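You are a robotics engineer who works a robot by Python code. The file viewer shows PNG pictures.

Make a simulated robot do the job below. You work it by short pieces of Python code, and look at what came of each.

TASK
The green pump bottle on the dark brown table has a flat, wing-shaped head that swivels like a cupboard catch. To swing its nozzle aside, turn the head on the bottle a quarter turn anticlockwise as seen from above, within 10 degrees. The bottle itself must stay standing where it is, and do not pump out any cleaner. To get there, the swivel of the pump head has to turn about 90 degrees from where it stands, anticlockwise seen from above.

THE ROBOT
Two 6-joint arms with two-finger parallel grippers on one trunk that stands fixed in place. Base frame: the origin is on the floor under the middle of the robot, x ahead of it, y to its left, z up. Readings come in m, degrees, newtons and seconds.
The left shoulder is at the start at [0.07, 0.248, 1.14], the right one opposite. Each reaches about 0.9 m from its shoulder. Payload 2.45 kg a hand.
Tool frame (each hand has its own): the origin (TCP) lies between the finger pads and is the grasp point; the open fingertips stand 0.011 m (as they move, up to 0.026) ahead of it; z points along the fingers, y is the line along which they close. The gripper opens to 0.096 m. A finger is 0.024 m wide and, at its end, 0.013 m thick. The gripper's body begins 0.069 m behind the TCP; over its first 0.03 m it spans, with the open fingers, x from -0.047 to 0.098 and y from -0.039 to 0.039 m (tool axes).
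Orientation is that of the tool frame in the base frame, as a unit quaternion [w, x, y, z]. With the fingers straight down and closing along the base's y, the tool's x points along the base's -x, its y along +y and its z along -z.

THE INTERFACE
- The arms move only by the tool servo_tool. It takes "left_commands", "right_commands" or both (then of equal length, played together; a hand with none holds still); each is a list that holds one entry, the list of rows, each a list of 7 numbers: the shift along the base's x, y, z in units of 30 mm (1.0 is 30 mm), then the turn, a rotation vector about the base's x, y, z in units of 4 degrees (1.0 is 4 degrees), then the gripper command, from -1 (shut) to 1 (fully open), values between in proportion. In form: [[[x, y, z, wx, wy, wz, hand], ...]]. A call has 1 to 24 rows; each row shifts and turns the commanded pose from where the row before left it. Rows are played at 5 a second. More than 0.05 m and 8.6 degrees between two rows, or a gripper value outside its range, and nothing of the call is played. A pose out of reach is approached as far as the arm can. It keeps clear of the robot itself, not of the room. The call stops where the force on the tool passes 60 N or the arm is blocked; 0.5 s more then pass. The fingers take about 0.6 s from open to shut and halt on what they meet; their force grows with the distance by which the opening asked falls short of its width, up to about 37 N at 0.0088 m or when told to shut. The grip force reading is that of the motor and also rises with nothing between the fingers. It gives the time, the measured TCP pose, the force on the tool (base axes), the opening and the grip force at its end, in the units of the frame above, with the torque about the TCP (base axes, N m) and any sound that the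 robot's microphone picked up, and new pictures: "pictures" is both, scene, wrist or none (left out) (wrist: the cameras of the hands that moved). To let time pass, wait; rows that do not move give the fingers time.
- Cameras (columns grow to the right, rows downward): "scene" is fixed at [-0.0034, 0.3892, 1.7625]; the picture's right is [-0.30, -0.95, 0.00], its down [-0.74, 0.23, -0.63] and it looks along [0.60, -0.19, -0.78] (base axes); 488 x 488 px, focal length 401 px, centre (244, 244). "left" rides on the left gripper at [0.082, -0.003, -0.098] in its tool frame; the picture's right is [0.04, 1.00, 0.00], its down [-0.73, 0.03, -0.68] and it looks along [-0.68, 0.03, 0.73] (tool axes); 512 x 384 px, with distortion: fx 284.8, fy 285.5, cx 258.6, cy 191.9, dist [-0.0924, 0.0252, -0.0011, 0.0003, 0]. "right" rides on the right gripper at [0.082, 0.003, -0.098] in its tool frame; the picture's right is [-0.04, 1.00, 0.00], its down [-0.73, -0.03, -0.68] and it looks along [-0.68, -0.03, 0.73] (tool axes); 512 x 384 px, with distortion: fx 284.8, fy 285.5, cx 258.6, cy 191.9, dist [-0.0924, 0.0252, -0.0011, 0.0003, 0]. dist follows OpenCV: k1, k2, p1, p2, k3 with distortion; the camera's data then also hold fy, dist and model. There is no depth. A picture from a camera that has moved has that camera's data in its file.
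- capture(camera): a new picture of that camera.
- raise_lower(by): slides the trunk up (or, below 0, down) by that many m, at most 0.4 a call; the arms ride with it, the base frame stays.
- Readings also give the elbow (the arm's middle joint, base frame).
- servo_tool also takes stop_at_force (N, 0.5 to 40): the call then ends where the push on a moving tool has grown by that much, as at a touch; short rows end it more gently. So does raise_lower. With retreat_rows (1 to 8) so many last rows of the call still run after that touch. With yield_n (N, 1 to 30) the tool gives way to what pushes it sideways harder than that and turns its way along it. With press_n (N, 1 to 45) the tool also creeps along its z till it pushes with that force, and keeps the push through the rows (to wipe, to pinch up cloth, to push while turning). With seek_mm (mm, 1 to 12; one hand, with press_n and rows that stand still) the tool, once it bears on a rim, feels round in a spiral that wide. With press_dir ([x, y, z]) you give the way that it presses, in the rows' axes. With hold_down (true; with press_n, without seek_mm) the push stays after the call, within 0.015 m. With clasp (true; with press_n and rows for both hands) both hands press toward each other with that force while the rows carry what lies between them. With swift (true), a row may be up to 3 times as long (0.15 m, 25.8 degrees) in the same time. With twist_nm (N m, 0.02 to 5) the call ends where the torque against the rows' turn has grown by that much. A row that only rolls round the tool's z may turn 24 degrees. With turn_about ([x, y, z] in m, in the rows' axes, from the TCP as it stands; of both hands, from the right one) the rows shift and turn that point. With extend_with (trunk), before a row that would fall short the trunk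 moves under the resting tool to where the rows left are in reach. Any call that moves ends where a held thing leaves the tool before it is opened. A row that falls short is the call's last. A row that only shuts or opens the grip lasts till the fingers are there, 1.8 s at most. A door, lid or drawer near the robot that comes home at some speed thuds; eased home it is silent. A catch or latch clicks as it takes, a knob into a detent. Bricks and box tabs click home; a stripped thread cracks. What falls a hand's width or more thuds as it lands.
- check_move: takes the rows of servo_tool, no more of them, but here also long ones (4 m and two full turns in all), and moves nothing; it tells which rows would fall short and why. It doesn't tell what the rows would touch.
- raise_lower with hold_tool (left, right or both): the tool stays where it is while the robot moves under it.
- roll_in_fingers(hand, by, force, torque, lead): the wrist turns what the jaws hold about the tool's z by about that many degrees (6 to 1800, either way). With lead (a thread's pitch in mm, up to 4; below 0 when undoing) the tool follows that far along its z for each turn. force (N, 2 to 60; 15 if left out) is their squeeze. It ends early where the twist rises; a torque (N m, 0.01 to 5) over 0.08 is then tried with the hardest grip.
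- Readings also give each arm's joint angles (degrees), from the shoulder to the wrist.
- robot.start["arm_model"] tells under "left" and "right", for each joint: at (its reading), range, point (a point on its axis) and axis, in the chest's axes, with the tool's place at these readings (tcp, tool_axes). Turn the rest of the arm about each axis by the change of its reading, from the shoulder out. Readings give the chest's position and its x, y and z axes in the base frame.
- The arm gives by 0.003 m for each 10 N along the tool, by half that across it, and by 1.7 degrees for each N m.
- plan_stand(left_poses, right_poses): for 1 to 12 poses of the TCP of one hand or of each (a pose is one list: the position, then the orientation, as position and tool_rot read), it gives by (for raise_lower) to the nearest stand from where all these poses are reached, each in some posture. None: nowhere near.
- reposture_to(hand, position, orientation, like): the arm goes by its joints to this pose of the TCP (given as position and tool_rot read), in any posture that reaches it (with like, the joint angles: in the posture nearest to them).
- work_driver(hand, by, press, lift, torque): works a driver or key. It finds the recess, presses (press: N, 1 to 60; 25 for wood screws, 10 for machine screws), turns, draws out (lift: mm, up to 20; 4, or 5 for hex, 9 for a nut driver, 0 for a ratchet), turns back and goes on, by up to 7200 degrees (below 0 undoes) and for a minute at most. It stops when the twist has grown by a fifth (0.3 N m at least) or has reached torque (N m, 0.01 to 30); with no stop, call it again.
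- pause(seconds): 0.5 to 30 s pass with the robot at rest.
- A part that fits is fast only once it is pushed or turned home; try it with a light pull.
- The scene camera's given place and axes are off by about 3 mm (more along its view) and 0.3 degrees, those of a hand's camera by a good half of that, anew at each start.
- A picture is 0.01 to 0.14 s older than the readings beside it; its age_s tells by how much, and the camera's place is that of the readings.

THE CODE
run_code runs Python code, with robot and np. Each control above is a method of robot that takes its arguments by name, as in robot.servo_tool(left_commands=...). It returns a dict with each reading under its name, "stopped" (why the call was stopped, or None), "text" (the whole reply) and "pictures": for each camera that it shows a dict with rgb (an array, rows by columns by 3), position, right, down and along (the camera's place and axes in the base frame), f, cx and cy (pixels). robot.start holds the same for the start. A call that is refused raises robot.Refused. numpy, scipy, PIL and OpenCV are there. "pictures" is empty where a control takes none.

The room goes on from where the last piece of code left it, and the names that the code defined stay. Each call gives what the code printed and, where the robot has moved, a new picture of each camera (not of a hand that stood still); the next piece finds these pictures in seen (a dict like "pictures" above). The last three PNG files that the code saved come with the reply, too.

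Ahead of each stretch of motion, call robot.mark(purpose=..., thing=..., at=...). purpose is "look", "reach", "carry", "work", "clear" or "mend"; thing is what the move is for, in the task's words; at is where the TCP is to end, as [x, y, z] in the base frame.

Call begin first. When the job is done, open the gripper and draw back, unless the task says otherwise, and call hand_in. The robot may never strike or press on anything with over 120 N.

Request:
begin()

```text
The code runs in /workdir/runs/start0.
t: 0.0
left_position: [0.6802, 0.2484, 1.1876]
left_tool_rot: [0.0, 0.0, 1.0, 0.001]
left_ft_force: [0.2, -0.2, -0.5]
left_ft_torque: [0.03, 0.01, -0.02]
left_width: 0.0961
left_grasp_force: 0.1
left_joint angles: [134.0, 0.0, 0.0, 46.2, 0.0, -87.4, 0.0]
left_elbow: [0.3627, 0.2478, 1.3773]
right_position: [0.565, -0.249, 1.1888]
right_tool_rot: [-0.001, 0.0, 1.0, 0.0]
right_ft_force: [0.0, 0.8, 0.4]
right_ft_torque: [0.02, -0.02, -0.01]
right_width: 0.0961
right_grasp_force: 0.0
right_joint angles: [155.6, 0.0, 0.0, 84.5, 0.0, -70.9, 0.0]
right_elbow: [0.2553, -0.2444, 1.4703]
trunk travel left (down, up): [-0.624, 0.216]
chest position: [0.0055, -0.0001, 1.1399]
chest axes: [[1.0, 0.0, -0.0042], [0.0, 1.0, 0.0], [0.0042, 0.0, 1.0]]
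at 0 s; pictures: scene, right, left
```

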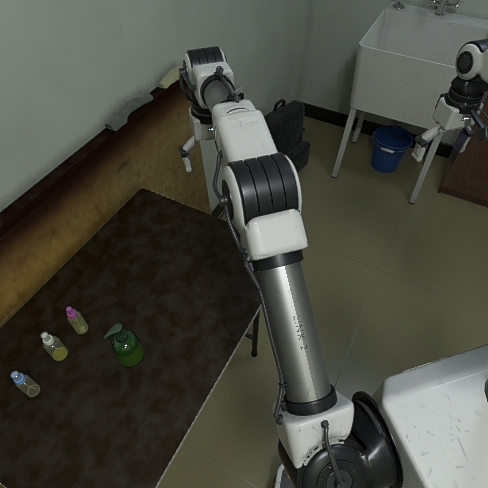

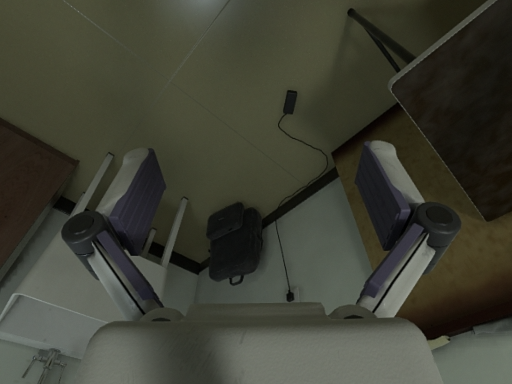

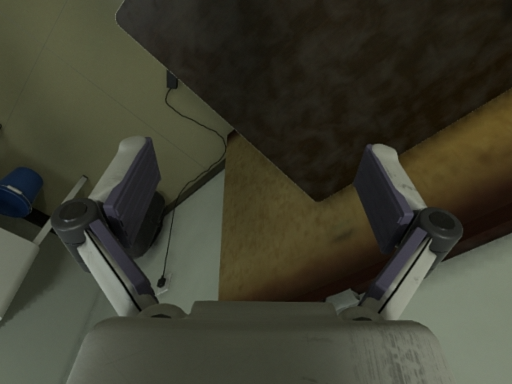

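```python
from PIL import Image
import cv2
S=robot.start
print(S.keys())
for k,p in S['pictures'].items():
    print(k,{a:(b if a!='rgb' else b.shape) for a,b in p.items()})
print(S['arm_model'])
im=S['pictures']['scene']['rgb']
def crop(im,x0,y0,x1,y1,s,name):
    Image.fromarray(im[y0:y1,x0:x1]).resize(((x1-x0)*s,(y1-y0)*s),Image.BICUBIC).save(name)
acc=[robot.capture(camera='scene') for i in range(8)]
print(acc[0].keys())
```

```text
dict_keys(['stopped', 'text', 't', 'left_position', 'left_tool_rot', 'left_ft_force', 'left_ft_torque', 'left_width', 'left_grasp_force', 'left_joint angles', 'left_elbow', 'right_position', 'right_tool_rot', 'right_ft_force', 'right_ft_torque', 'right_width', 'right_grasp_force', 'right_joint angles', 'right_elbow', 'trunk travel left (down, up)', 'chest position', 'chest axes', 'pictures', 'arm_model'])
scene {'position': array([-0.0034,  0.3892,  1.7625]), 'right': array([-0.2969, -0.9549,  0.    ]), 'down': array([-0.7431,  0.2311, -0.628 ]), 'along': array([ 0.5997, -0.1865, -0.7782]), 'f': 401.4, 'cx': 244.0, 'cy': 244.0, 'age_s': 0.091, 'rgb': (488, 488, 3)}
right {'position': array([ 0.4818, -0.2458,  1.2852]), 'right': array([0.0385, 0.9993, 0.0014]), 'down': array([ 0.7334, -0.0293,  0.6792]), 'along': array([ 0.6787, -0.0252, -0.734 ]), 'f': 284.8, 'cx': 258.6, 'cy': 191.9, 'fy': 285.5, 'dist': array([-0.0924,  0.0252, -0.0011,  0.0003,  0.    ]), 'model': 'radial', 'age_s': 0.099, 'rgb': (384, 512, 3)}
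left {'position': array([0.5984, 0.2453, 1.2854]), 'right': array([-0.0399,  0.9992, -0.0015]), 'down': array([0.7328, 0.0303, 0.6798]), 'along': array([ 0.6792,  0.026 , -0.7334]), 'f': 284.8, 'cx': 258.6, 'cy': 191.9, 'fy': 285.5, 'dist': array([-0.0924,  0.0252, -0.0011,  0.0003,  0.    ]), 'model': 'radial', 'age_s': 0.079, 'rgb': (384, 512, 3)}
{'left': {'at': [133.95, 0.0, 0.0, 46.24, 0.04, -87.42, -0.03], 'range': [[-66.0, 170.0], [-23.0, 147.0], [0.0, 0.0], [2.0, 144.0], [-164.0, 164.0], [-115.0, 115.0], [-172.0, 172.0]], 'point': [[0.0652, 0.1759, 0.0005], [0.0652, 0.2482, 0.0005], [0.146, 0.2482, 0.0791], [0.3562, 0.2482, 0.2403], [0.4569, 0.2482, 0.2677], [0.6683, 0.2482, 0.2601], [0.6689, 0.2482, 0.2051]], 'axis': [[0.0, -1.0, 0.0], [-0.6971, 0.0, 0.717], [0.0, 0.0, 0.0], [0.0, 1.0, 0.0], [-0.9994, 0.0, 0.0358], [0.0, -1.0, 0.0006], [-0.0093, 0.0006, 1.0]], 'slides': [False, False, False, False, False, False, False], 'tcp': [0.6703, 0.2481, 0.0535], 'tool_axes': [[-1.0, 0.0005, -0.0093], [0.0005, 1.0, -0.0006], [0.0093, -0.0006, -1.0]]}, 'right': {'at': [155.61, 0.0, 0.0, 84.49, -0.01, -70.93, 0.0], 'range': [[-66.0, 170.0], [-23.0, 147.0], [0.0, 0.0], [2.0, 144.0], [-164.0, 164.0], [-115.0, 115.0], [-172.0, 172.0]], 'point': [[0.0652, -0.176, 0.0005], [0.0652, -0.2483, 0.0005], [0.1113, -0.2483, 0.1034], [0.2472, -0.2483, 0.3307], [0.3515, -0.2483, 0.3283], [0.552, -0.2483, 0.2606], [0.5524, -0.2483, 0.2056]], 'axis': [[0.0, -1.0, 0.0], [0.9125, 0.0, -0.4092], [0.0, 0.0, 0.0], [0.0, 1.0, 0.0001], [0.9475, 0.0, -0.3197], [0.0, -1.0, 0.0], [0.0075, 0.0, -1.0]], 'slides': [False, False, False, False, False, False, False], 'tcp': [0.5535, -0.2483, 0.054], 'tool_axes': [[-1.0, 0.0, -0.0075], [0.0, 1.0, 0.0], [0.0075, 0.0, -1.0]]}}
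dict_keys(['stopped', 'text', 'taken', 'pictures'])
at 0 s; pictures: none, as the robot has not moved
```

```python
def avg(cam,n=10):
    L=[robot.capture(camera=cam)['pictures'][cam] for i in range(n)]
    p=dict(L[0]); p['rgb']=np.mean([l['rgb'].astype(float) for l in L],0)
    return p
def crop(im,x0,y0,x1,y1,s,name,g=0.7,k=1.0):
    a=np.clip((np.clip(im[y0:y1,x0:x1]*k,0,255)/255.)**g*255,0,255).astype(np.uint8)
    Image.fromarray(a).resize(((x1-x0)*s,(y1-y0)*s),Image.BICUBIC).save(name)
sc0=avg('scene',16); l0=avg('left',4); r0=avg('right',4)
crop(sc0['rgb'],90,305,160,375,14,'a.png',k=1.5)
crop(sc0['rgb'],0,160,300,488,3,'b.png',k=1.2)
def ray(p,u,v):
    if 'dist' in p:
        K=np.array([[p['f'],0,p['cx']],[0,p['fy'],p['cy']],[0,0,1]])
        x,y=cv2.undistortPointsIter(np.array([[[u,v]]],float),K,np.array(p['dist']),None,None,(3,100,1e-9))[0,0]
    else:
        x=(u-p['cx'])/p['f'];y=(v-p['cy'])/p['f']
    d=p['right']*x+p['down']*y+p['along']
    return np.array(p['position']),d/np.linalg.norm(d)
def atz(p,u,v,z):
    o,d=ray(p,u,v); return o+d*(z-o[2])/d[2]
def proj(p,X):
    X=np.atleast_2d(X)-p['position']
    c=np.stack([X@p['right'],X@p['down'],X@p['along']],1)
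    K=np.array([[p['f'],0,p['cx']],[0,p.get('fy',p['f']),p['cy']],[0,0,1]])
    return cv2.projectPoints(c,np.zeros(3),np.zeros(3),K,np.array(p.get('dist',np.zeros(5))))[0][:,0]
def tri(*rs):
    A=np.zeros((3,3));b=np.zeros(3)
    for o,d in rs:
        M=np.eye(3)-np.outer(d,d);A+=M;b+=M@o
    X=np.linalg.solve(A,b)
    return X,[np.linalg.norm(np.cross(X-o,d)) for o,d in rs]
np.set_printoptions(precision=4,suppress=True)
print(tri(ray(sc0,142,188),ray(l0,317,202),ray(r0,487,221)))
print(tri(ray(l0,115,18),ray(r0,389,86)))
```

```text
(array([1.1305, 0.4232, 0.7485]), [np.float64(0.006425457701914747), np.float64(0.003505330415770515), np.float64(0.00300084495539351)])
(array([0.7065, 0.0027, 0.7462]), [np.float64(0.0016055201976054902), np.float64(0.0016055201976054368)])
at 0 s; pictures: a.png, b.png
```

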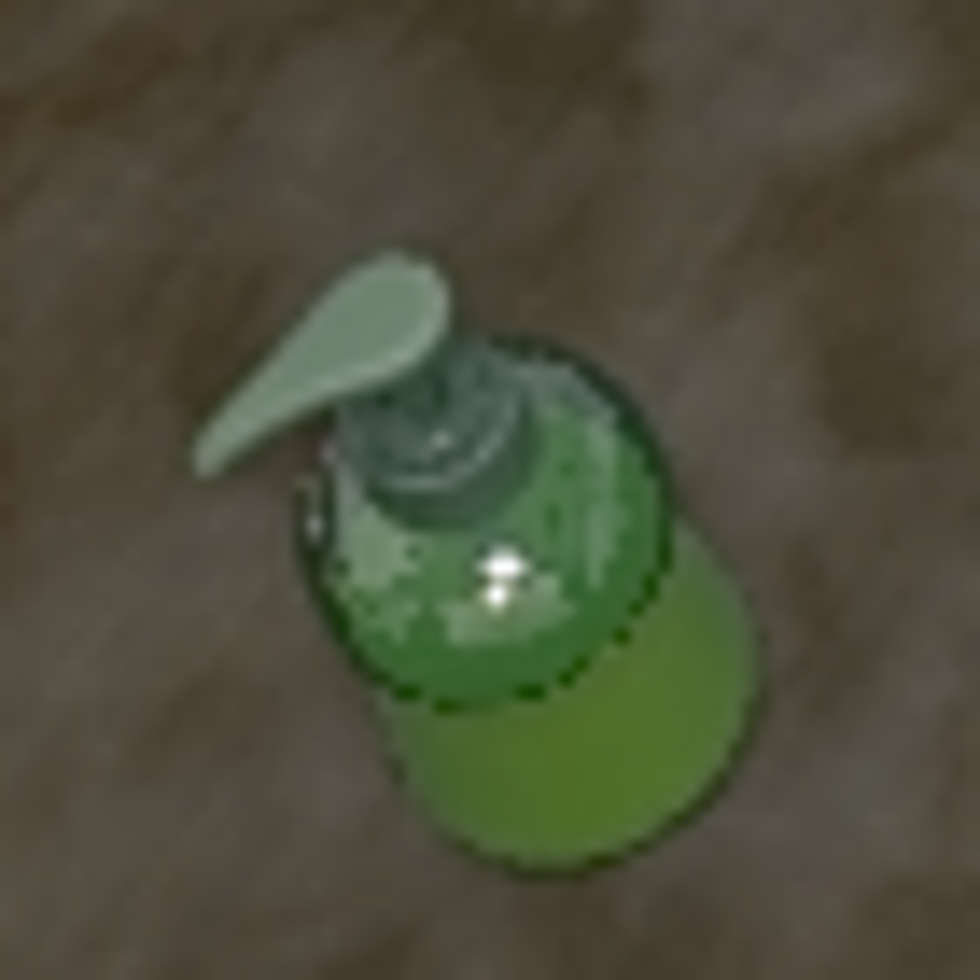

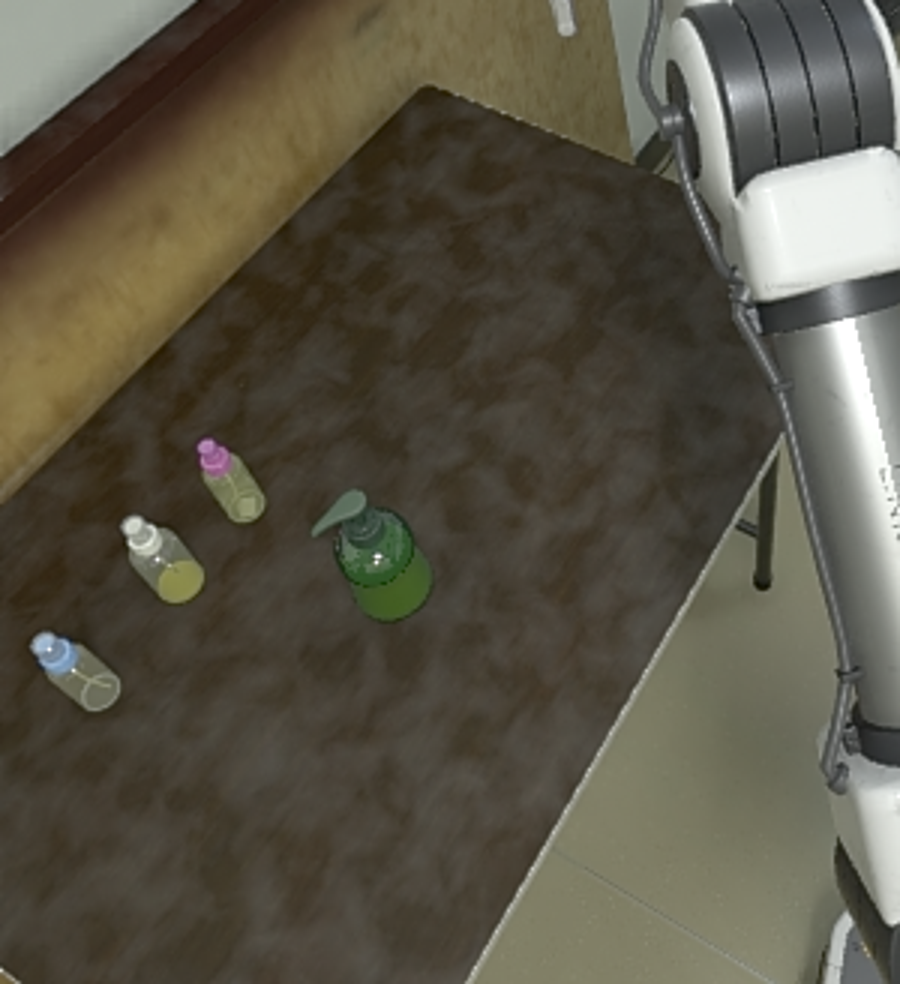

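```python
def c2(u,v): return 90+u/14, 305+v/14
zt=0.748
for n,(u,v) in dict(base=(580,690),bl=(420,810),br=(765,640),bb=(560,882),bf=(670,838)).items(): print(n,atz(sc0,*c2(u,v),zt))
B=atz(sc0,*c2(580,690),zt)
for n,(u,v) in dict(head=(385,320),collar=(430,425),sh=(485,525)).items(): print(n,tri(ray(sc0,*c2(u,v)),(B,np.array([0,0,1.]))))
for z in (0.88,0.9,0.92):
    print(z,[atz(sc0,*c2(u,v),z) for u,v in [(385,320),(200,470),(435,270),(345,275),(420,365)]])
for u,v in [(260,305),(157,487),(0,325),(142,188),(82,328),(60,354),(33,391)]: print(atz(sc0,u,v,zt))
```

```text
base [0.5075 0.5437 0.748 ]
bl [0.4926 0.5754 0.748 ]
br [0.5071 0.5087 0.748 ]
bb [0.4708 0.5521 0.748 ]
bf [0.4733 0.5314 0.748 ]
head (array([0.5075, 0.5437, 0.8989]), [np.float64(3.442772528996488e-06), np.float64(3.4427725287790935e-06)])
collar (array([0.5073, 0.5444, 0.8613]), [np.float64(0.0007477192190685251), np.float64(0.0007477192190683452)])
sh (array([0.5073, 0.5443, 0.8211]), [np.float64(0.0005998052648034795), np.float64(0.000599805264803368)])
0.88 [array([0.5187, 0.5471, 0.88  ]), array([0.4997, 0.5801, 0.88  ]), array([0.5258, 0.5378, 0.88  ]), array([0.5295, 0.5528, 0.88  ]), array([0.5083, 0.5423, 0.88  ])]
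0.9 [array([0.5069, 0.5435, 0.9   ]), array([0.4883, 0.5757, 0.9   ]), array([0.5138, 0.5344, 0.9   ]), array([0.5174, 0.5491, 0.9   ]), array([0.4967, 0.5388, 0.9   ])]
0.92 [array([0.495 , 0.5399, 0.92  ]), array([0.4769, 0.5714, 0.92  ]), array([0.5018, 0.531 , 0.92  ]), array([0.5053, 0.5454, 0.92  ]), array([0.4851, 0.5353, 0.92  ])]
[0.5481 0.1692 0.748 ]
[0.1842 0.5297 0.748 ]
[0.7031 0.8831 0.748 ]
[1.1407 0.4243 0.748 ]
[0.6257 0.665  0.748 ]
[0.5647 0.725  0.748 ]
[0.4833 0.7918 0.748 ]
at 0 s; pictures: none, as the robot has not moved
```

```python
from scipy.spatial.transform import Rotation as Rot
def R_of(q): return Rot.from_quat([q[1],q[2],q[3],q[0]])
def q_of(R): q=R.as_quat(); return [q[3],q[0],q[1],q[2]]
def down(xaz):
    a=np.radians(xaz); x=np.array([np.cos(a),np.sin(a),0]); z=np.array([0,0,-1.]); return Rot.from_matrix(np.stack([x,np.cross(z,x),z],1))
def rows(p0,R0,p1,R1,n,g0,g1,ease=True):
    t=np.linspace(0,1,n+1); s=(0.5*t+0.5*(3*t**2-2*t**3)) if ease else t
    dp=(np.array(p1)-np.array(p0))/0.03; dr=np.degrees((R1*R0.inv()).as_rotvec())/4
    return [[*map(float,dp*(s[i+1]-s[i])),*map(float,dr*(s[i+1]-s[i])),float(g0+(g1-g0)*t[i+1])] for i in range(n)]
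p0=np.array(S['left_position']);R0=R_of(S['left_tool_rot'])
pa=np.array([0.5075,0.544,0.975]);pg=np.array([0.5075,0.544,0.90])
r=rows(p0,R0,pa,down(118),8,1,1)+rows(pa,down(118),pg,down(118),2,1,1)+rows(pg,down(118),pg,down(210),6,1,1)+rows(pg,down(210),pg+[0,0,0.12],down(210),2,1,1)
print(robot.check_move(left_commands=[r])['text'])
# could the right hand steady the bottle?
for az in (45,60,80):
    a=np.radians(az); z=np.array([np.cos(a),np.sin(a),0]); x=np.array([0,0,1.])
    R=Rot.from_matrix(np.stack([x,np.cross(z,x),z],1))
    try: print(az,robot.plan_stand(right_poses=[[0.5075,0.544,0.80,*map(float,q_of(R))]])['text'])
    except Exception as e: print(e)
```

```text
every row is in reach
45 by: None
60 by: None
80 by: None
at 0 s; pictures: scene
```

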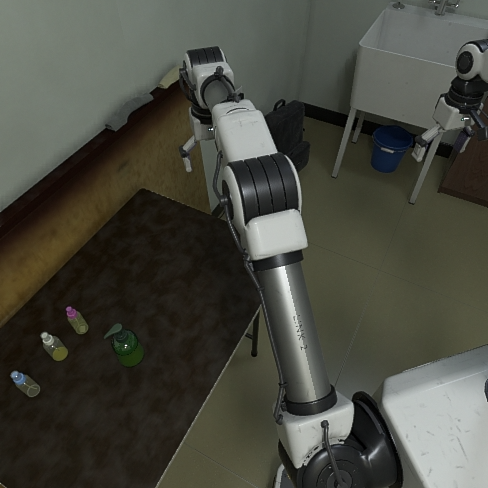

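```python
pa=np.array([0.5075,0.544,0.965])
robot.mark(purpose='reach',thing='pump head of the green bottle',at=pa.tolist())
o=robot.servo_tool(left_commands=[rows(p0,R0,pa,down(118),15,1,0.3)])
print(o['text'])
l1=avg('left',10); sc1=avg('scene',6)
crop(l1['rgb'],0,0,512,384,2,'a.png',k=1.2)
```

```text
t: 4.4
left_position: [0.5053, 0.5429, 0.9657]
left_tool_rot: [0.001, 0.515, 0.857, -0.001]
left_ft_force: [-0.4, -0.3, -0.3]
left_ft_torque: [0.02, -0.02, 0.0]
left_width: 0.0619
left_grasp_force: 0.1
left_joint angles: [147.1, 48.1, 0.0, 92.2, -49.1, -55.3, -60.1]
left_elbow: [0.2314, 0.5268, 1.3359]
right_position: [0.564, -0.2475, 1.1895]
right_tool_rot: [-0.001, 0.0, 1.0, -0.001]
right_ft_force: [0.0, 0.7, 0.5]
right_ft_torque: [0.01, -0.01, 0.01]
right_width: 0.0961
right_grasp_force: 0.1
right_joint angles: [155.4, 0.1, 0.0, 84.3, -0.1, -71.0, 0.0]
right_elbow: [0.2551, -0.2494, 1.4688]
left joints allow a turn about the tool's z of: [110.0, -230.0]
trunk travel left (down, up): [-0.624, 0.216]
chest position: [0.004, 0.001, 1.1402]
chest axes: [[1.0, 0.0, -0.0034], [0.0, 1.0, -0.0014], [0.0034, 0.0014, 1.0]]
at 4 s; pictures: scene, left, a.png
```

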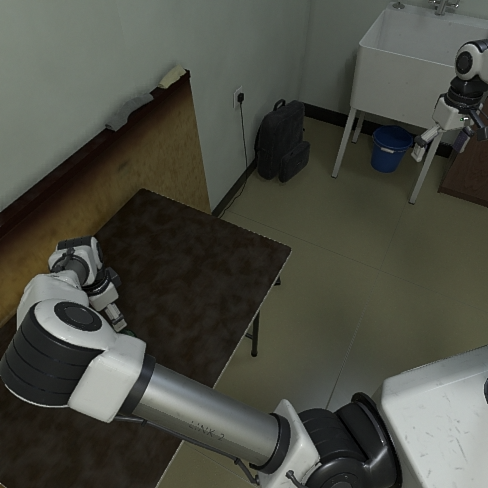

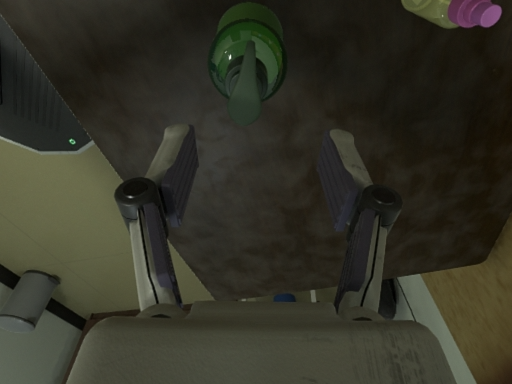

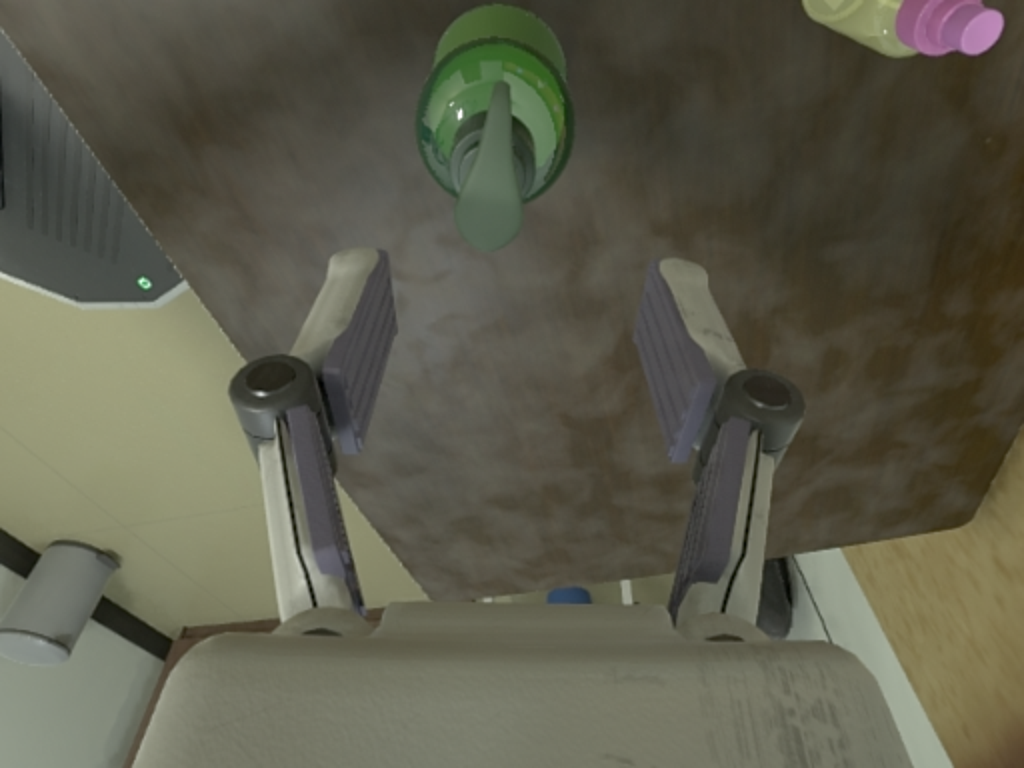

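```python
crop(l1['rgb'],185,0,315,130,8,'a.png',k=1.8)
print({k:v for k,v in l1.items() if k!='rgb'})
print('tip',tri(ray(sc0,*c2(200,470)),ray(l1,251,42)))
print('head',tri(ray(sc0,*c2(385,320)),ray(l1,244.5,108)))
print('back',tri(ray(sc0,*c2(435,270)),ray(l1,244,125)))
print('pink',tri(ray(sc0,68.7,308.7),ray(l1,491,15)))
print('corner',tri(ray(sc1,292,248),ray(l0,115,18),ray(r0,389,86)))
print(proj(l1,np.array(o['left_position'])))
```

```text
{'position': array([0.4641, 0.614 , 1.0631]), 'right': array([0.8638, 0.5038, 0.0014]), 'down': array([ 0.368 , -0.6328,  0.6812]), 'along': array([ 0.3442, -0.5879, -0.732 ]), 'f': 284.8, 'cx': 258.6, 'cy': 191.9, 'fy': 285.5, 'dist': array([-0.0924,  0.0252, -0.0011,  0.0003,  0.    ]), 'model': 'radial', 'age_s': 0.077}
tip (array([0.4829, 0.5754, 0.9069]), [np.float64(0.0018166535921915845), np.float64(0.0018166535921914555)])
head (array([0.4978, 0.5427, 0.9107]), [np.float64(0.002704551008772317), np.float64(0.0027045510087723617)])
back (array([0.503 , 0.5335, 0.9124]), [np.float64(0.0032151917198789673), np.float64(0.003215191719878999)])
pink (array([0.6353, 0.6697, 0.8338]), [np.float64(0.004358234643542008), np.float64(0.004358234643541801)])
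corner (array([0.708 , 0.0038, 0.7507]), [np.float64(0.00578162866011796), np.float64(0.004055089338566217), np.float64(0.0032105000540793844)])
[[257.7769 178.0042]]
at 4 s; pictures: a.png
```

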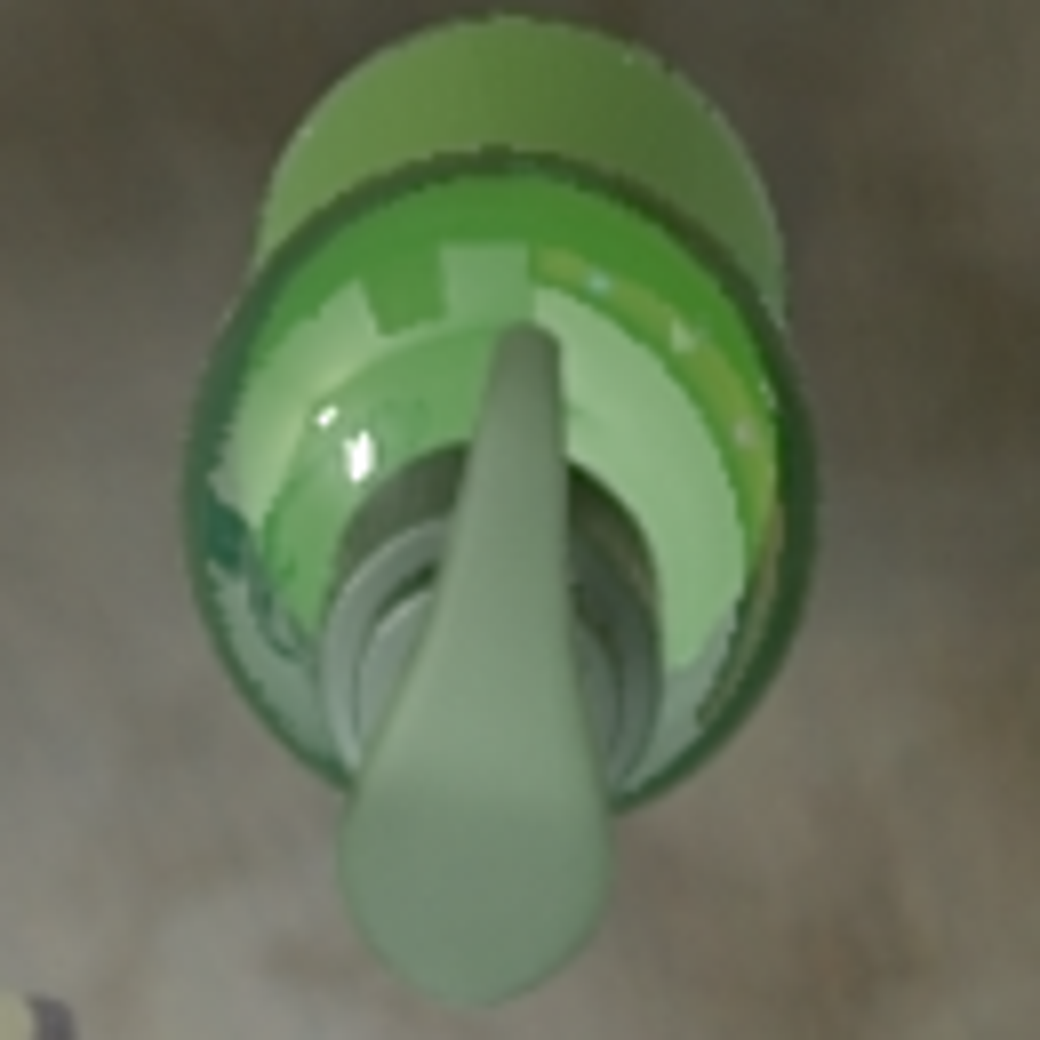

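```python
from scipy.optimize import least_squares
def c3(u,v): return 185+u/8-0.5, v/8-0.5
def circ(p,pts,z):
    P=np.array([atz(p,u,v,z)[:2] for u,v in pts])
    f=least_squares(lambda a:np.linalg.norm(P-a[:2],axis=1)-a[2],[*P.mean(0),0.02]);return f.x,np.abs(f.fun).max()
base=[c3(*a) for a in [(258,240),(275,180),(310,125),(380,58),(450,25),(510,15),(580,27),(660,65),(730,130),(770,200),(786,280)]]
sh=[c3(*a) for a in [(182,500),(200,390),(260,275),(370,183),(500,147),(640,185),(750,280),(805,400),(820,500),(800,620),(740,730),(640,808),(330,790),(250,710),(200,610)]]
col=[c3(*a) for a in [(318,680),(330,615),(375,555),(440,517),(620,575),(655,630),(662,690),(648,750),(615,800),(345,775)]]
hd=[c3(*a) for a in [(338,870),(352,930),(400,985),(470,1008),(540,988),(590,935),(612,865)]]
for z in (0.744,0.748,0.752): print('base',z,circ(l1,base,z))
for z in (0.80,0.81,0.82,0.83): print('sh',z,circ(l1,sh,z))
for z in (0.86,0.87,0.88): print('col',z,circ(l1,col,z))
for z in (0.895,0.9,0.905,0.91): print('hd',z,circ(l1,hd,z),atz(l1,*c3(528,322),z-0.004))
crop(l1['rgb'],0,0,512,384,3,'a.png',k=1.5)
crop(sc1['rgb'],100,160,320,420,5,'b.png',k=1.5)
```

```text
base 0.744 (array([0.4972, 0.5393, 0.0347]), np.float64(0.0002906534317681439))
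base 0.748 (array([0.4968, 0.5402, 0.0343]), np.float64(0.0002870100167962561))
base 0.752 (array([0.4964, 0.5412, 0.0339]), np.float64(0.00028336660184630214))
sh 0.8 (array([0.5002, 0.5324, 0.037 ]), np.float64(0.0015732199386523163))
sh 0.81 (array([0.4988, 0.5355, 0.0356]), np.float64(0.001513424420640029))
sh 0.82 (array([0.4974, 0.5386, 0.0342]), np.float64(0.001453628902890948))
sh 0.83 (array([0.4961, 0.5417, 0.0328]), np.float64(0.0013938333850707155))
col 0.86 (array([0.4982, 0.5374, 0.0158]), np.float64(0.00024196123545341952))
col 0.87 (array([0.4965, 0.5412, 0.015 ]), np.float64(0.00023004783368466876))
col 0.88 (array([0.4948, 0.545 , 0.0142]), np.float64(0.00021813443193092162))
hd 0.895 (array([0.4989, 0.5358, 0.0109]), np.float64(0.00046565834856361794)) [0.4825 0.5739 0.891 ]
hd 0.9 (array([0.4978, 0.5381, 0.0105]), np.float64(0.0004518077133811287)) [0.482  0.5751 0.896 ]
hd 0.905 (array([0.4968, 0.5405, 0.0102]), np.float64(0.00043795707821482795)) [0.4814 0.5762 0.901 ]
hd 0.91 (array([0.4958, 0.5428, 0.0099]), np.float64(0.0004241064430300437)) [0.4809 0.5774 0.906 ]
at 4 s; pictures: a.png, b.png
```

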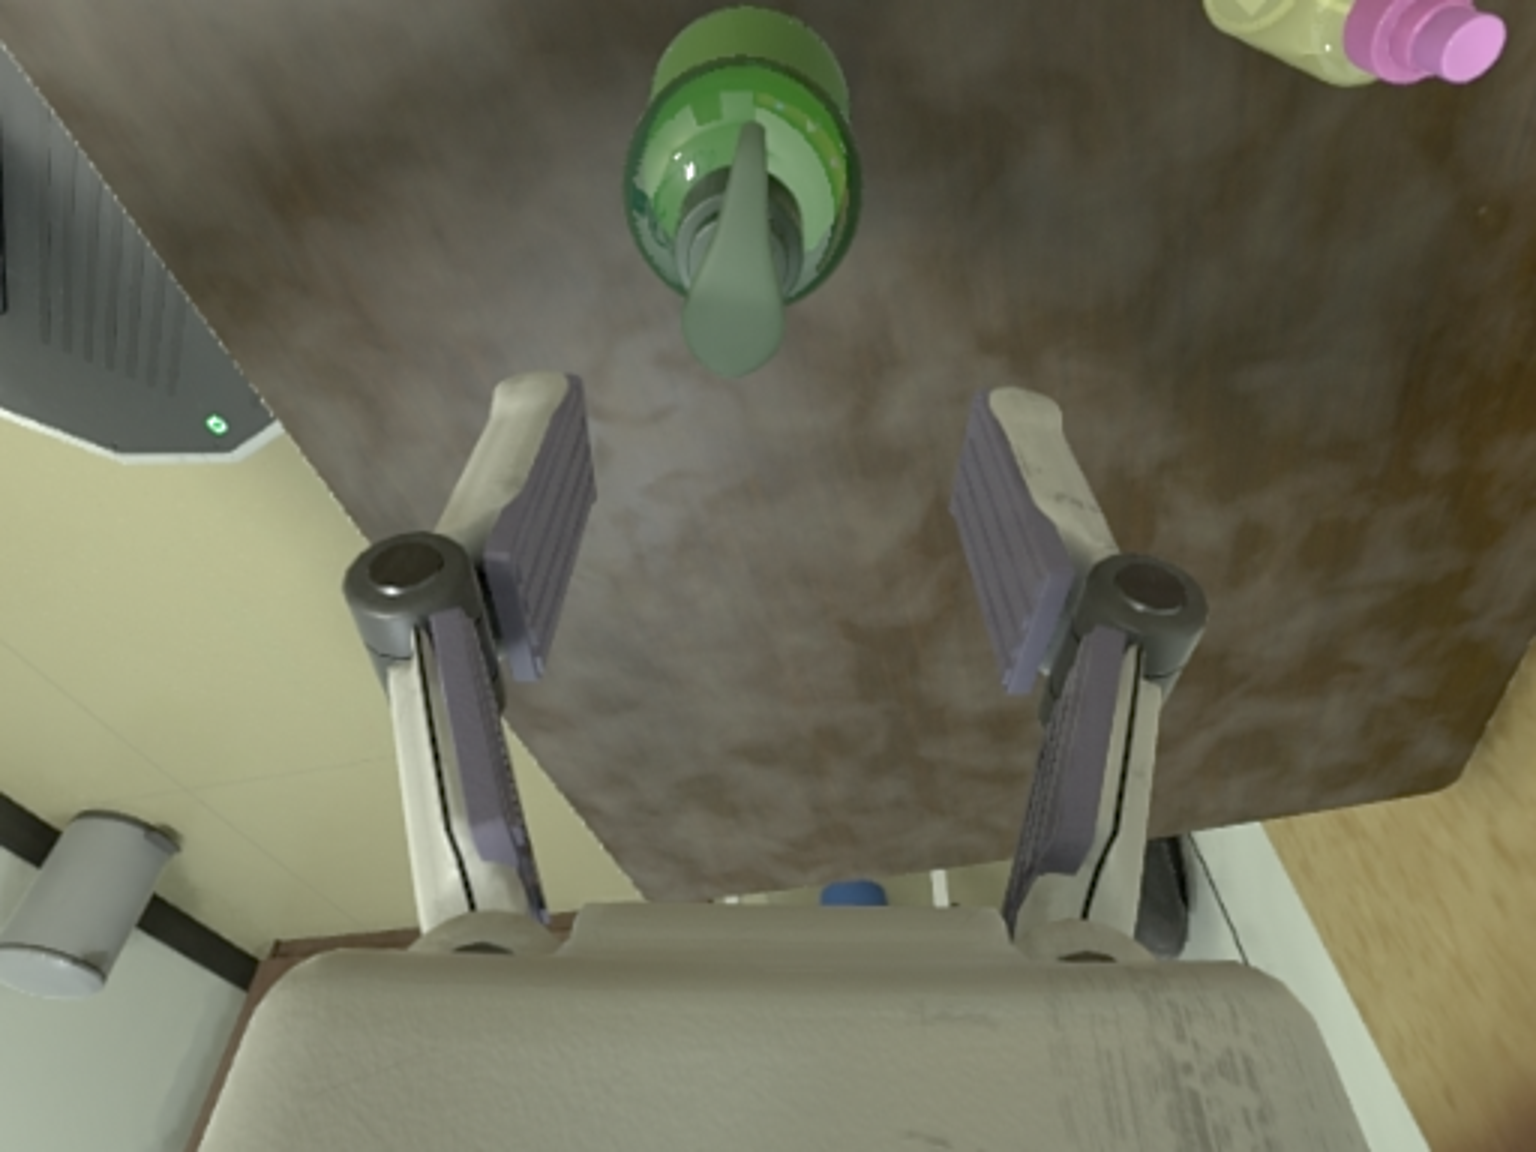

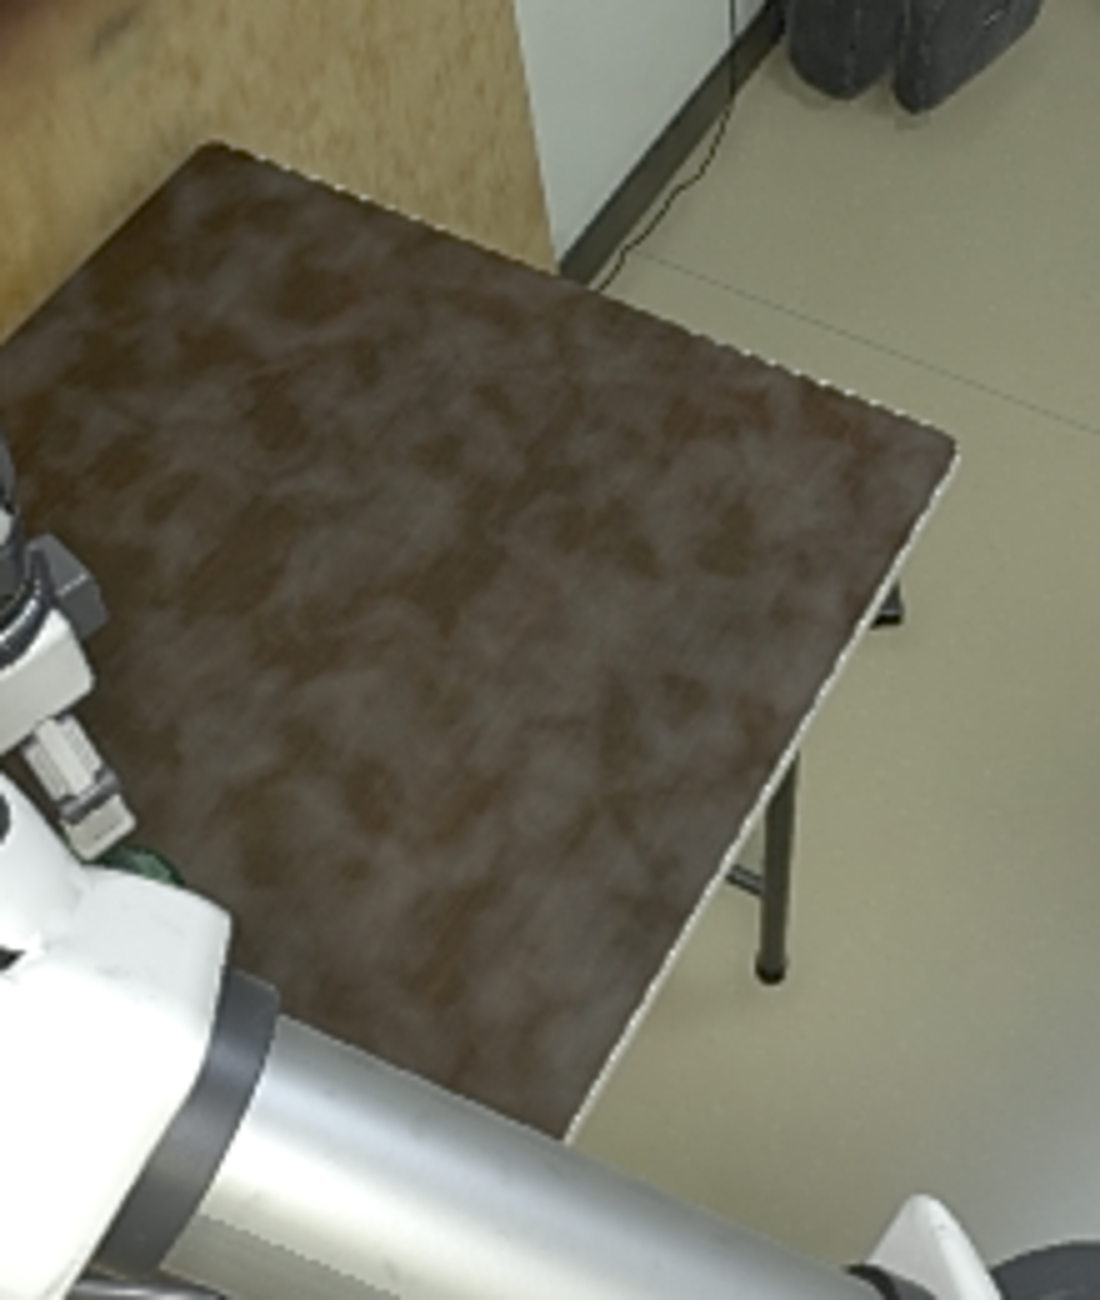

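```python
p1=np.array(o['left_position']);R1=R_of(o['left_tool_rot'])
# check of the hand camera against the finger pads
for (u,v),s in [((596,497),-1),((950,508),1),((580,375),-1),((978,393),1)]:
    c,d=ray(l1,u/3-.5,v/3-.5); c=R1.inv().apply(c-p1); d=R1.inv().apply(d); print(c+d*(s*0.031-c[1])/d[1])
pg=np.array([0.4968,0.5403,0.912])
robot.mark(purpose='reach',thing='pump head of the green bottle',at=pg.tolist())
o=robot.servo_tool(left_commands=[rows(p1,R1,pg,down(113.3),7,0.3,-0.15)],stop_at_force=4)
print(o['text'])
l2=avg('left',10)
crop(l2['rgb'],160,10,360,210,5,'a.png',k=1.8)
```

```text
[-0.0104 -0.031   0.0215]
[-0.0091  0.031   0.0197]
[ 0.014 -0.031  0.021]
[0.0148 0.031  0.0181]
t: 7.1
left_position: [0.497, 0.5418, 0.9117]
left_tool_rot: [0.0, 0.55, 0.835, -0.003]
left_ft_force: [0.1, -0.1, 0.2]
left_ft_torque: [0.0, 0.02, -0.01]
left_width: 0.0413
left_grasp_force: 0.1
left_joint angles: [141.6, 49.7, 0.0, 94.4, -52.3, -48.7, -62.4]
left_elbow: [0.2437, 0.5361, 1.3083]
right_position: [0.5639, -0.2475, 1.1895]
right_tool_rot: [-0.001, 0.0, 1.0, -0.001]
right_ft_force: [-0.3, 0.4, 0.4]
right_ft_torque: [0.03, 0.0, 0.01]
right_width: 0.0961
right_grasp_force: 0.1
right_joint angles: [155.4, 0.1, 0.0, 84.3, -0.1, -71.0, 0.0]
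right_elbow: [0.2551, -0.2494, 1.4688]
left joints allow a turn about the tool's z of: [110.0, -230.0]
trunk travel left (down, up): [-0.624, 0.216]
chest position: [0.0039, 0.0011, 1.1402]
chest axes: [[1.0, 0.0, -0.0034], [0.0, 1.0, -0.0015], [0.0034, 0.0015, 1.0]]
at 7 s; pictures: scene, left, a.png
```

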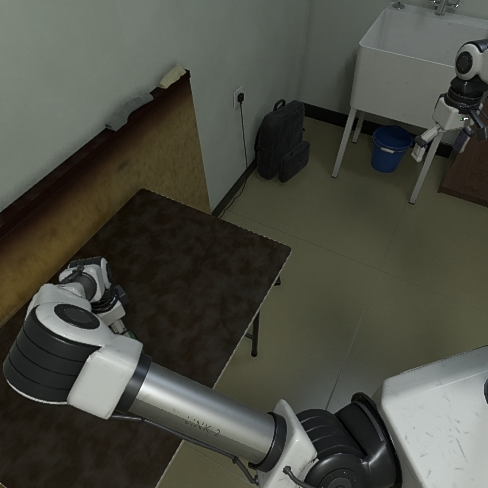

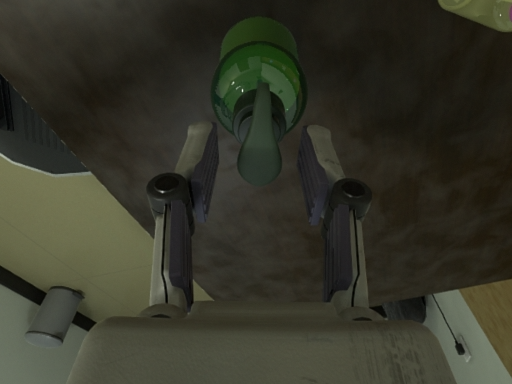

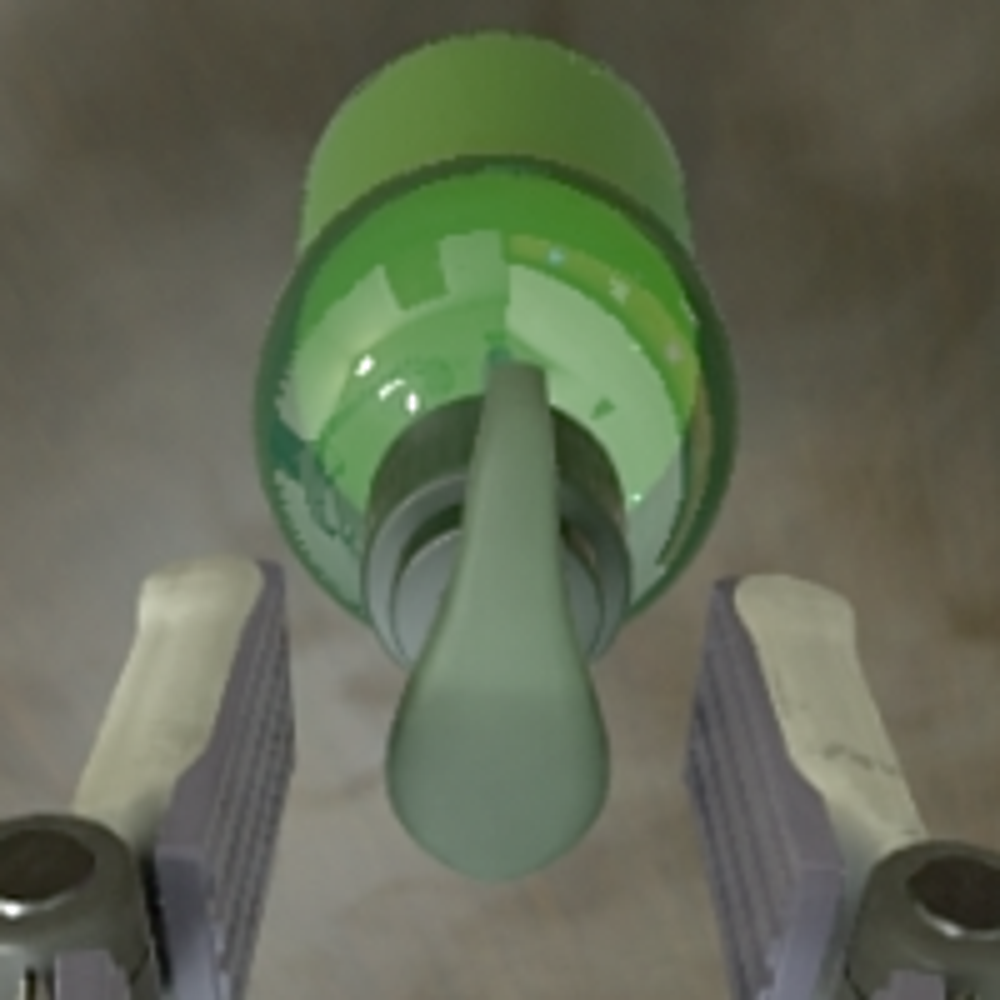

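```python
def c4(u,v): return 160+u/5-0.5, 10+v/5-0.5
base2=[c4(*a) for a in [(305,190),(325,130),(370,77),(430,43),(495,30),(560,42),(620,77),(665,130),(685,190)]]
col2=[c4(*a) for a in [(361,590),(370,540),(405,497),(460,472),(580,492),(615,530),(631,585),(620,630),(595,660),(380,640)]]
ring2=[c4(*a) for a in [(391,610),(405,565),(455,527),(575,545),(597,580),(601,615),(590,650),(402,650)]]
hd2=[c4(*a) for a in [(386,765),(400,820),(440,865),(495,883),(550,866),(595,820),(610,765)]]
for z in (0.744,0.748,0.752,0.756): print('base',z,circ(l1,base,z)[0],circ(l2,base2,z)[0])
for z in (0.865,0.87,0.875): print('col',z,circ(l1,col,z)[0],circ(l2,col2,z)[0],circ(l2,ring2,z)[0])
for z in (0.895,0.9,0.905,0.91): print('hd',z,circ(l1,hd,z)[0],circ(l2,hd2,z)[0])
print('tip',tri(ray(l1,*c3(528,322)),ray(l2,*c4(517,363))))
print('back',tri(ray(l1,*c3(470,1008)),ray(l2,*c4(495,883))))
print('crease',tri(ray(l1,*c3(480,785)),ray(l2,*c4(500,690))))
p2=np.array(o['left_position']);R2=R_of(o['left_tool_rot'])
for (u,v),s in [((296,760),-1),((684,770),1),((280,565),-1),((716,580),1)]:
    c,d=ray(l2,*c4(u,v)); c=R2.inv().apply(c-p2); d=R2.inv().apply(d); print(c+d*(s*0.0207-c[1])/d[1])
print(R2.inv().apply(l2['position']-p2),R1.inv().apply(l1['position']-p1))
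```

```text
base 0.744 [0.4972 0.5393 0.0347] [0.4978 0.5384 0.0349]
base 0.748 [0.4968 0.5402 0.0343] [0.4973 0.5395 0.0344]
base 0.752 [0.4964 0.5412 0.0339] [0.4967 0.5406 0.0338]
base 0.756 [0.496  0.5421 0.0334] [0.4962 0.5418 0.0333]
col 0.865 [0.4974 0.5393 0.0154] [0.4983 0.5383 0.0153] [0.4997 0.5357 0.0122]
col 0.87 [0.4965 0.5412 0.015 ] [0.497  0.541  0.0148] [0.4984 0.5384 0.0118]
col 0.875 [0.4957 0.5431 0.0146] [0.4958 0.5436 0.0142] [0.4971 0.5411 0.0113]
hd 0.895 [0.4989 0.5358 0.0109] [0.501  0.5332 0.0114]
hd 0.9 [0.4978 0.5381 0.0105] [0.4993 0.5367 0.0109]
hd 0.905 [0.4968 0.5405 0.0102] [0.4976 0.5402 0.0104]
hd 0.91 [0.4958 0.5428 0.0099] [0.4959 0.5438 0.0099]
tip (array([0.4812, 0.5773, 0.9053]), [np.float64(0.00020752186746508228), np.float64(0.000207521867465248)])
back (array([0.5008, 0.533 , 0.9085]), [np.float64(3.5389764991865294e-05), np.float64(3.5389764991895496e-05)])
crease (array([0.4963, 0.5424, 0.8919]), [np.float64(0.0004424633775481492), np.float64(0.0004424633775479993)])
[-0.0102 -0.0207  0.0224]
[-0.0125  0.0207  0.0257]
[ 0.0139 -0.0207  0.0199]
[0.0112 0.0207 0.0248]
[ 0.0797 -0.0039 -0.0975] [ 0.0819 -0.0031 -0.0976]
at 7 s; pictures: none, as the robot has not moved
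```

```python
def Rc(p): return Rot.from_matrix(np.stack([p['right'],p['down'],p['along']],1))
Rtc=R0.inv()*Rc(l0); ptc=R0.inv().apply(l0['position']-p0)
print(ptc,Rtc.as_matrix())
def tool(p):
    R=Rc(p)*Rtc.inv(); return p['position']-R.apply(ptc),R
for p in (l1,l2,seen['left']):
    t,R=tool(p); print(t,R.as_matrix()[:,2],np.degrees(np.arctan2(*R.as_matrix()[[1,0],0])))
print(R2.as_matrix()[:,2])
print(robot.capture(camera='left')['text'])
```

```text
[ 0.0818 -0.0029 -0.0978] [[ 0.0399 -0.7328 -0.6793]
 [ 0.9992  0.0317  0.0245]
 [ 0.0035 -0.6797  0.7335]]
[0.5055 0.5432 0.9655] [ 0.0053  0.0007 -1.    ] 117.96821965425576
[0.4975 0.5399 0.9113] [ 0.0021 -0.0011 -1.    ] 113.3104646868758
[0.4975 0.5399 0.9113] [ 0.0021 -0.0011 -1.    ] 113.3104646868758
[-0.0033 -0.005  -1.    ]
taken
at 7 s; pictures: none, as the robot has not moved
```

```python
l2=avg('left',30)
robot.mark(purpose='reach',thing='pump head of the green bottle',at=[0.4973,0.5402,0.9113])
o=robot.servo_tool(left_commands=[[[0,0,0,0,0,0,g] for g in (-0.35,-0.5,-0.6,-0.7,-0.7)]])
print(o['text'])
l3=avg('left',30)
crop(l2['rgb'],200,10,320,150,8,'a.png',k=2.2)
crop(l3['rgb'],160,10,360,210,5,'b.png',k=1.8)
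```

```text
t: 8.9
left_position: [0.4972, 0.5419, 0.9118]
left_tool_rot: [0.0, 0.55, 0.835, -0.002]
left_ft_force: [-0.3, 0.0, 0.2]
left_mean force: [-0.16, -0.2, 0.35]
left_ft_torque: [0.01, 0.0, 0.03]
left_width: 0.0203
left_grasp_force: 18.4
left_joint angles: [141.5, 49.6, 0.0, 94.2, -52.2, -48.7, -62.5]
left_elbow: [0.2466, 0.5326, 1.3121]
right_position: [0.5641, -0.2476, 1.1894]
right_tool_rot: [-0.001, 0.0, 1.0, -0.001]
right_ft_force: [0.2, -0.5, 0.6]
right_mean force: [-0.07, -0.13, 0.0]
right_ft_torque: [0.01, 0.0, -0.01]
right_width: 0.0961
right_grasp_force: 0.1
right_joint angles: [155.4, 0.1, 0.0, 84.3, 0.0, -71.0, 0.0]
right_elbow: [0.2551, -0.2494, 1.4688]
left joints allow a turn about the tool's z of: [110.0, -230.0]
trunk travel left (down, up): [-0.624, 0.216]
chest position: [0.004, 0.0009, 1.1402]
chest axes: [[1.0, 0.0, -0.0034], [0.0, 1.0, -0.0013], [0.0034, 0.0013, 1.0]]
at 9 s; pictures: scene, left, a.png, b.png
```

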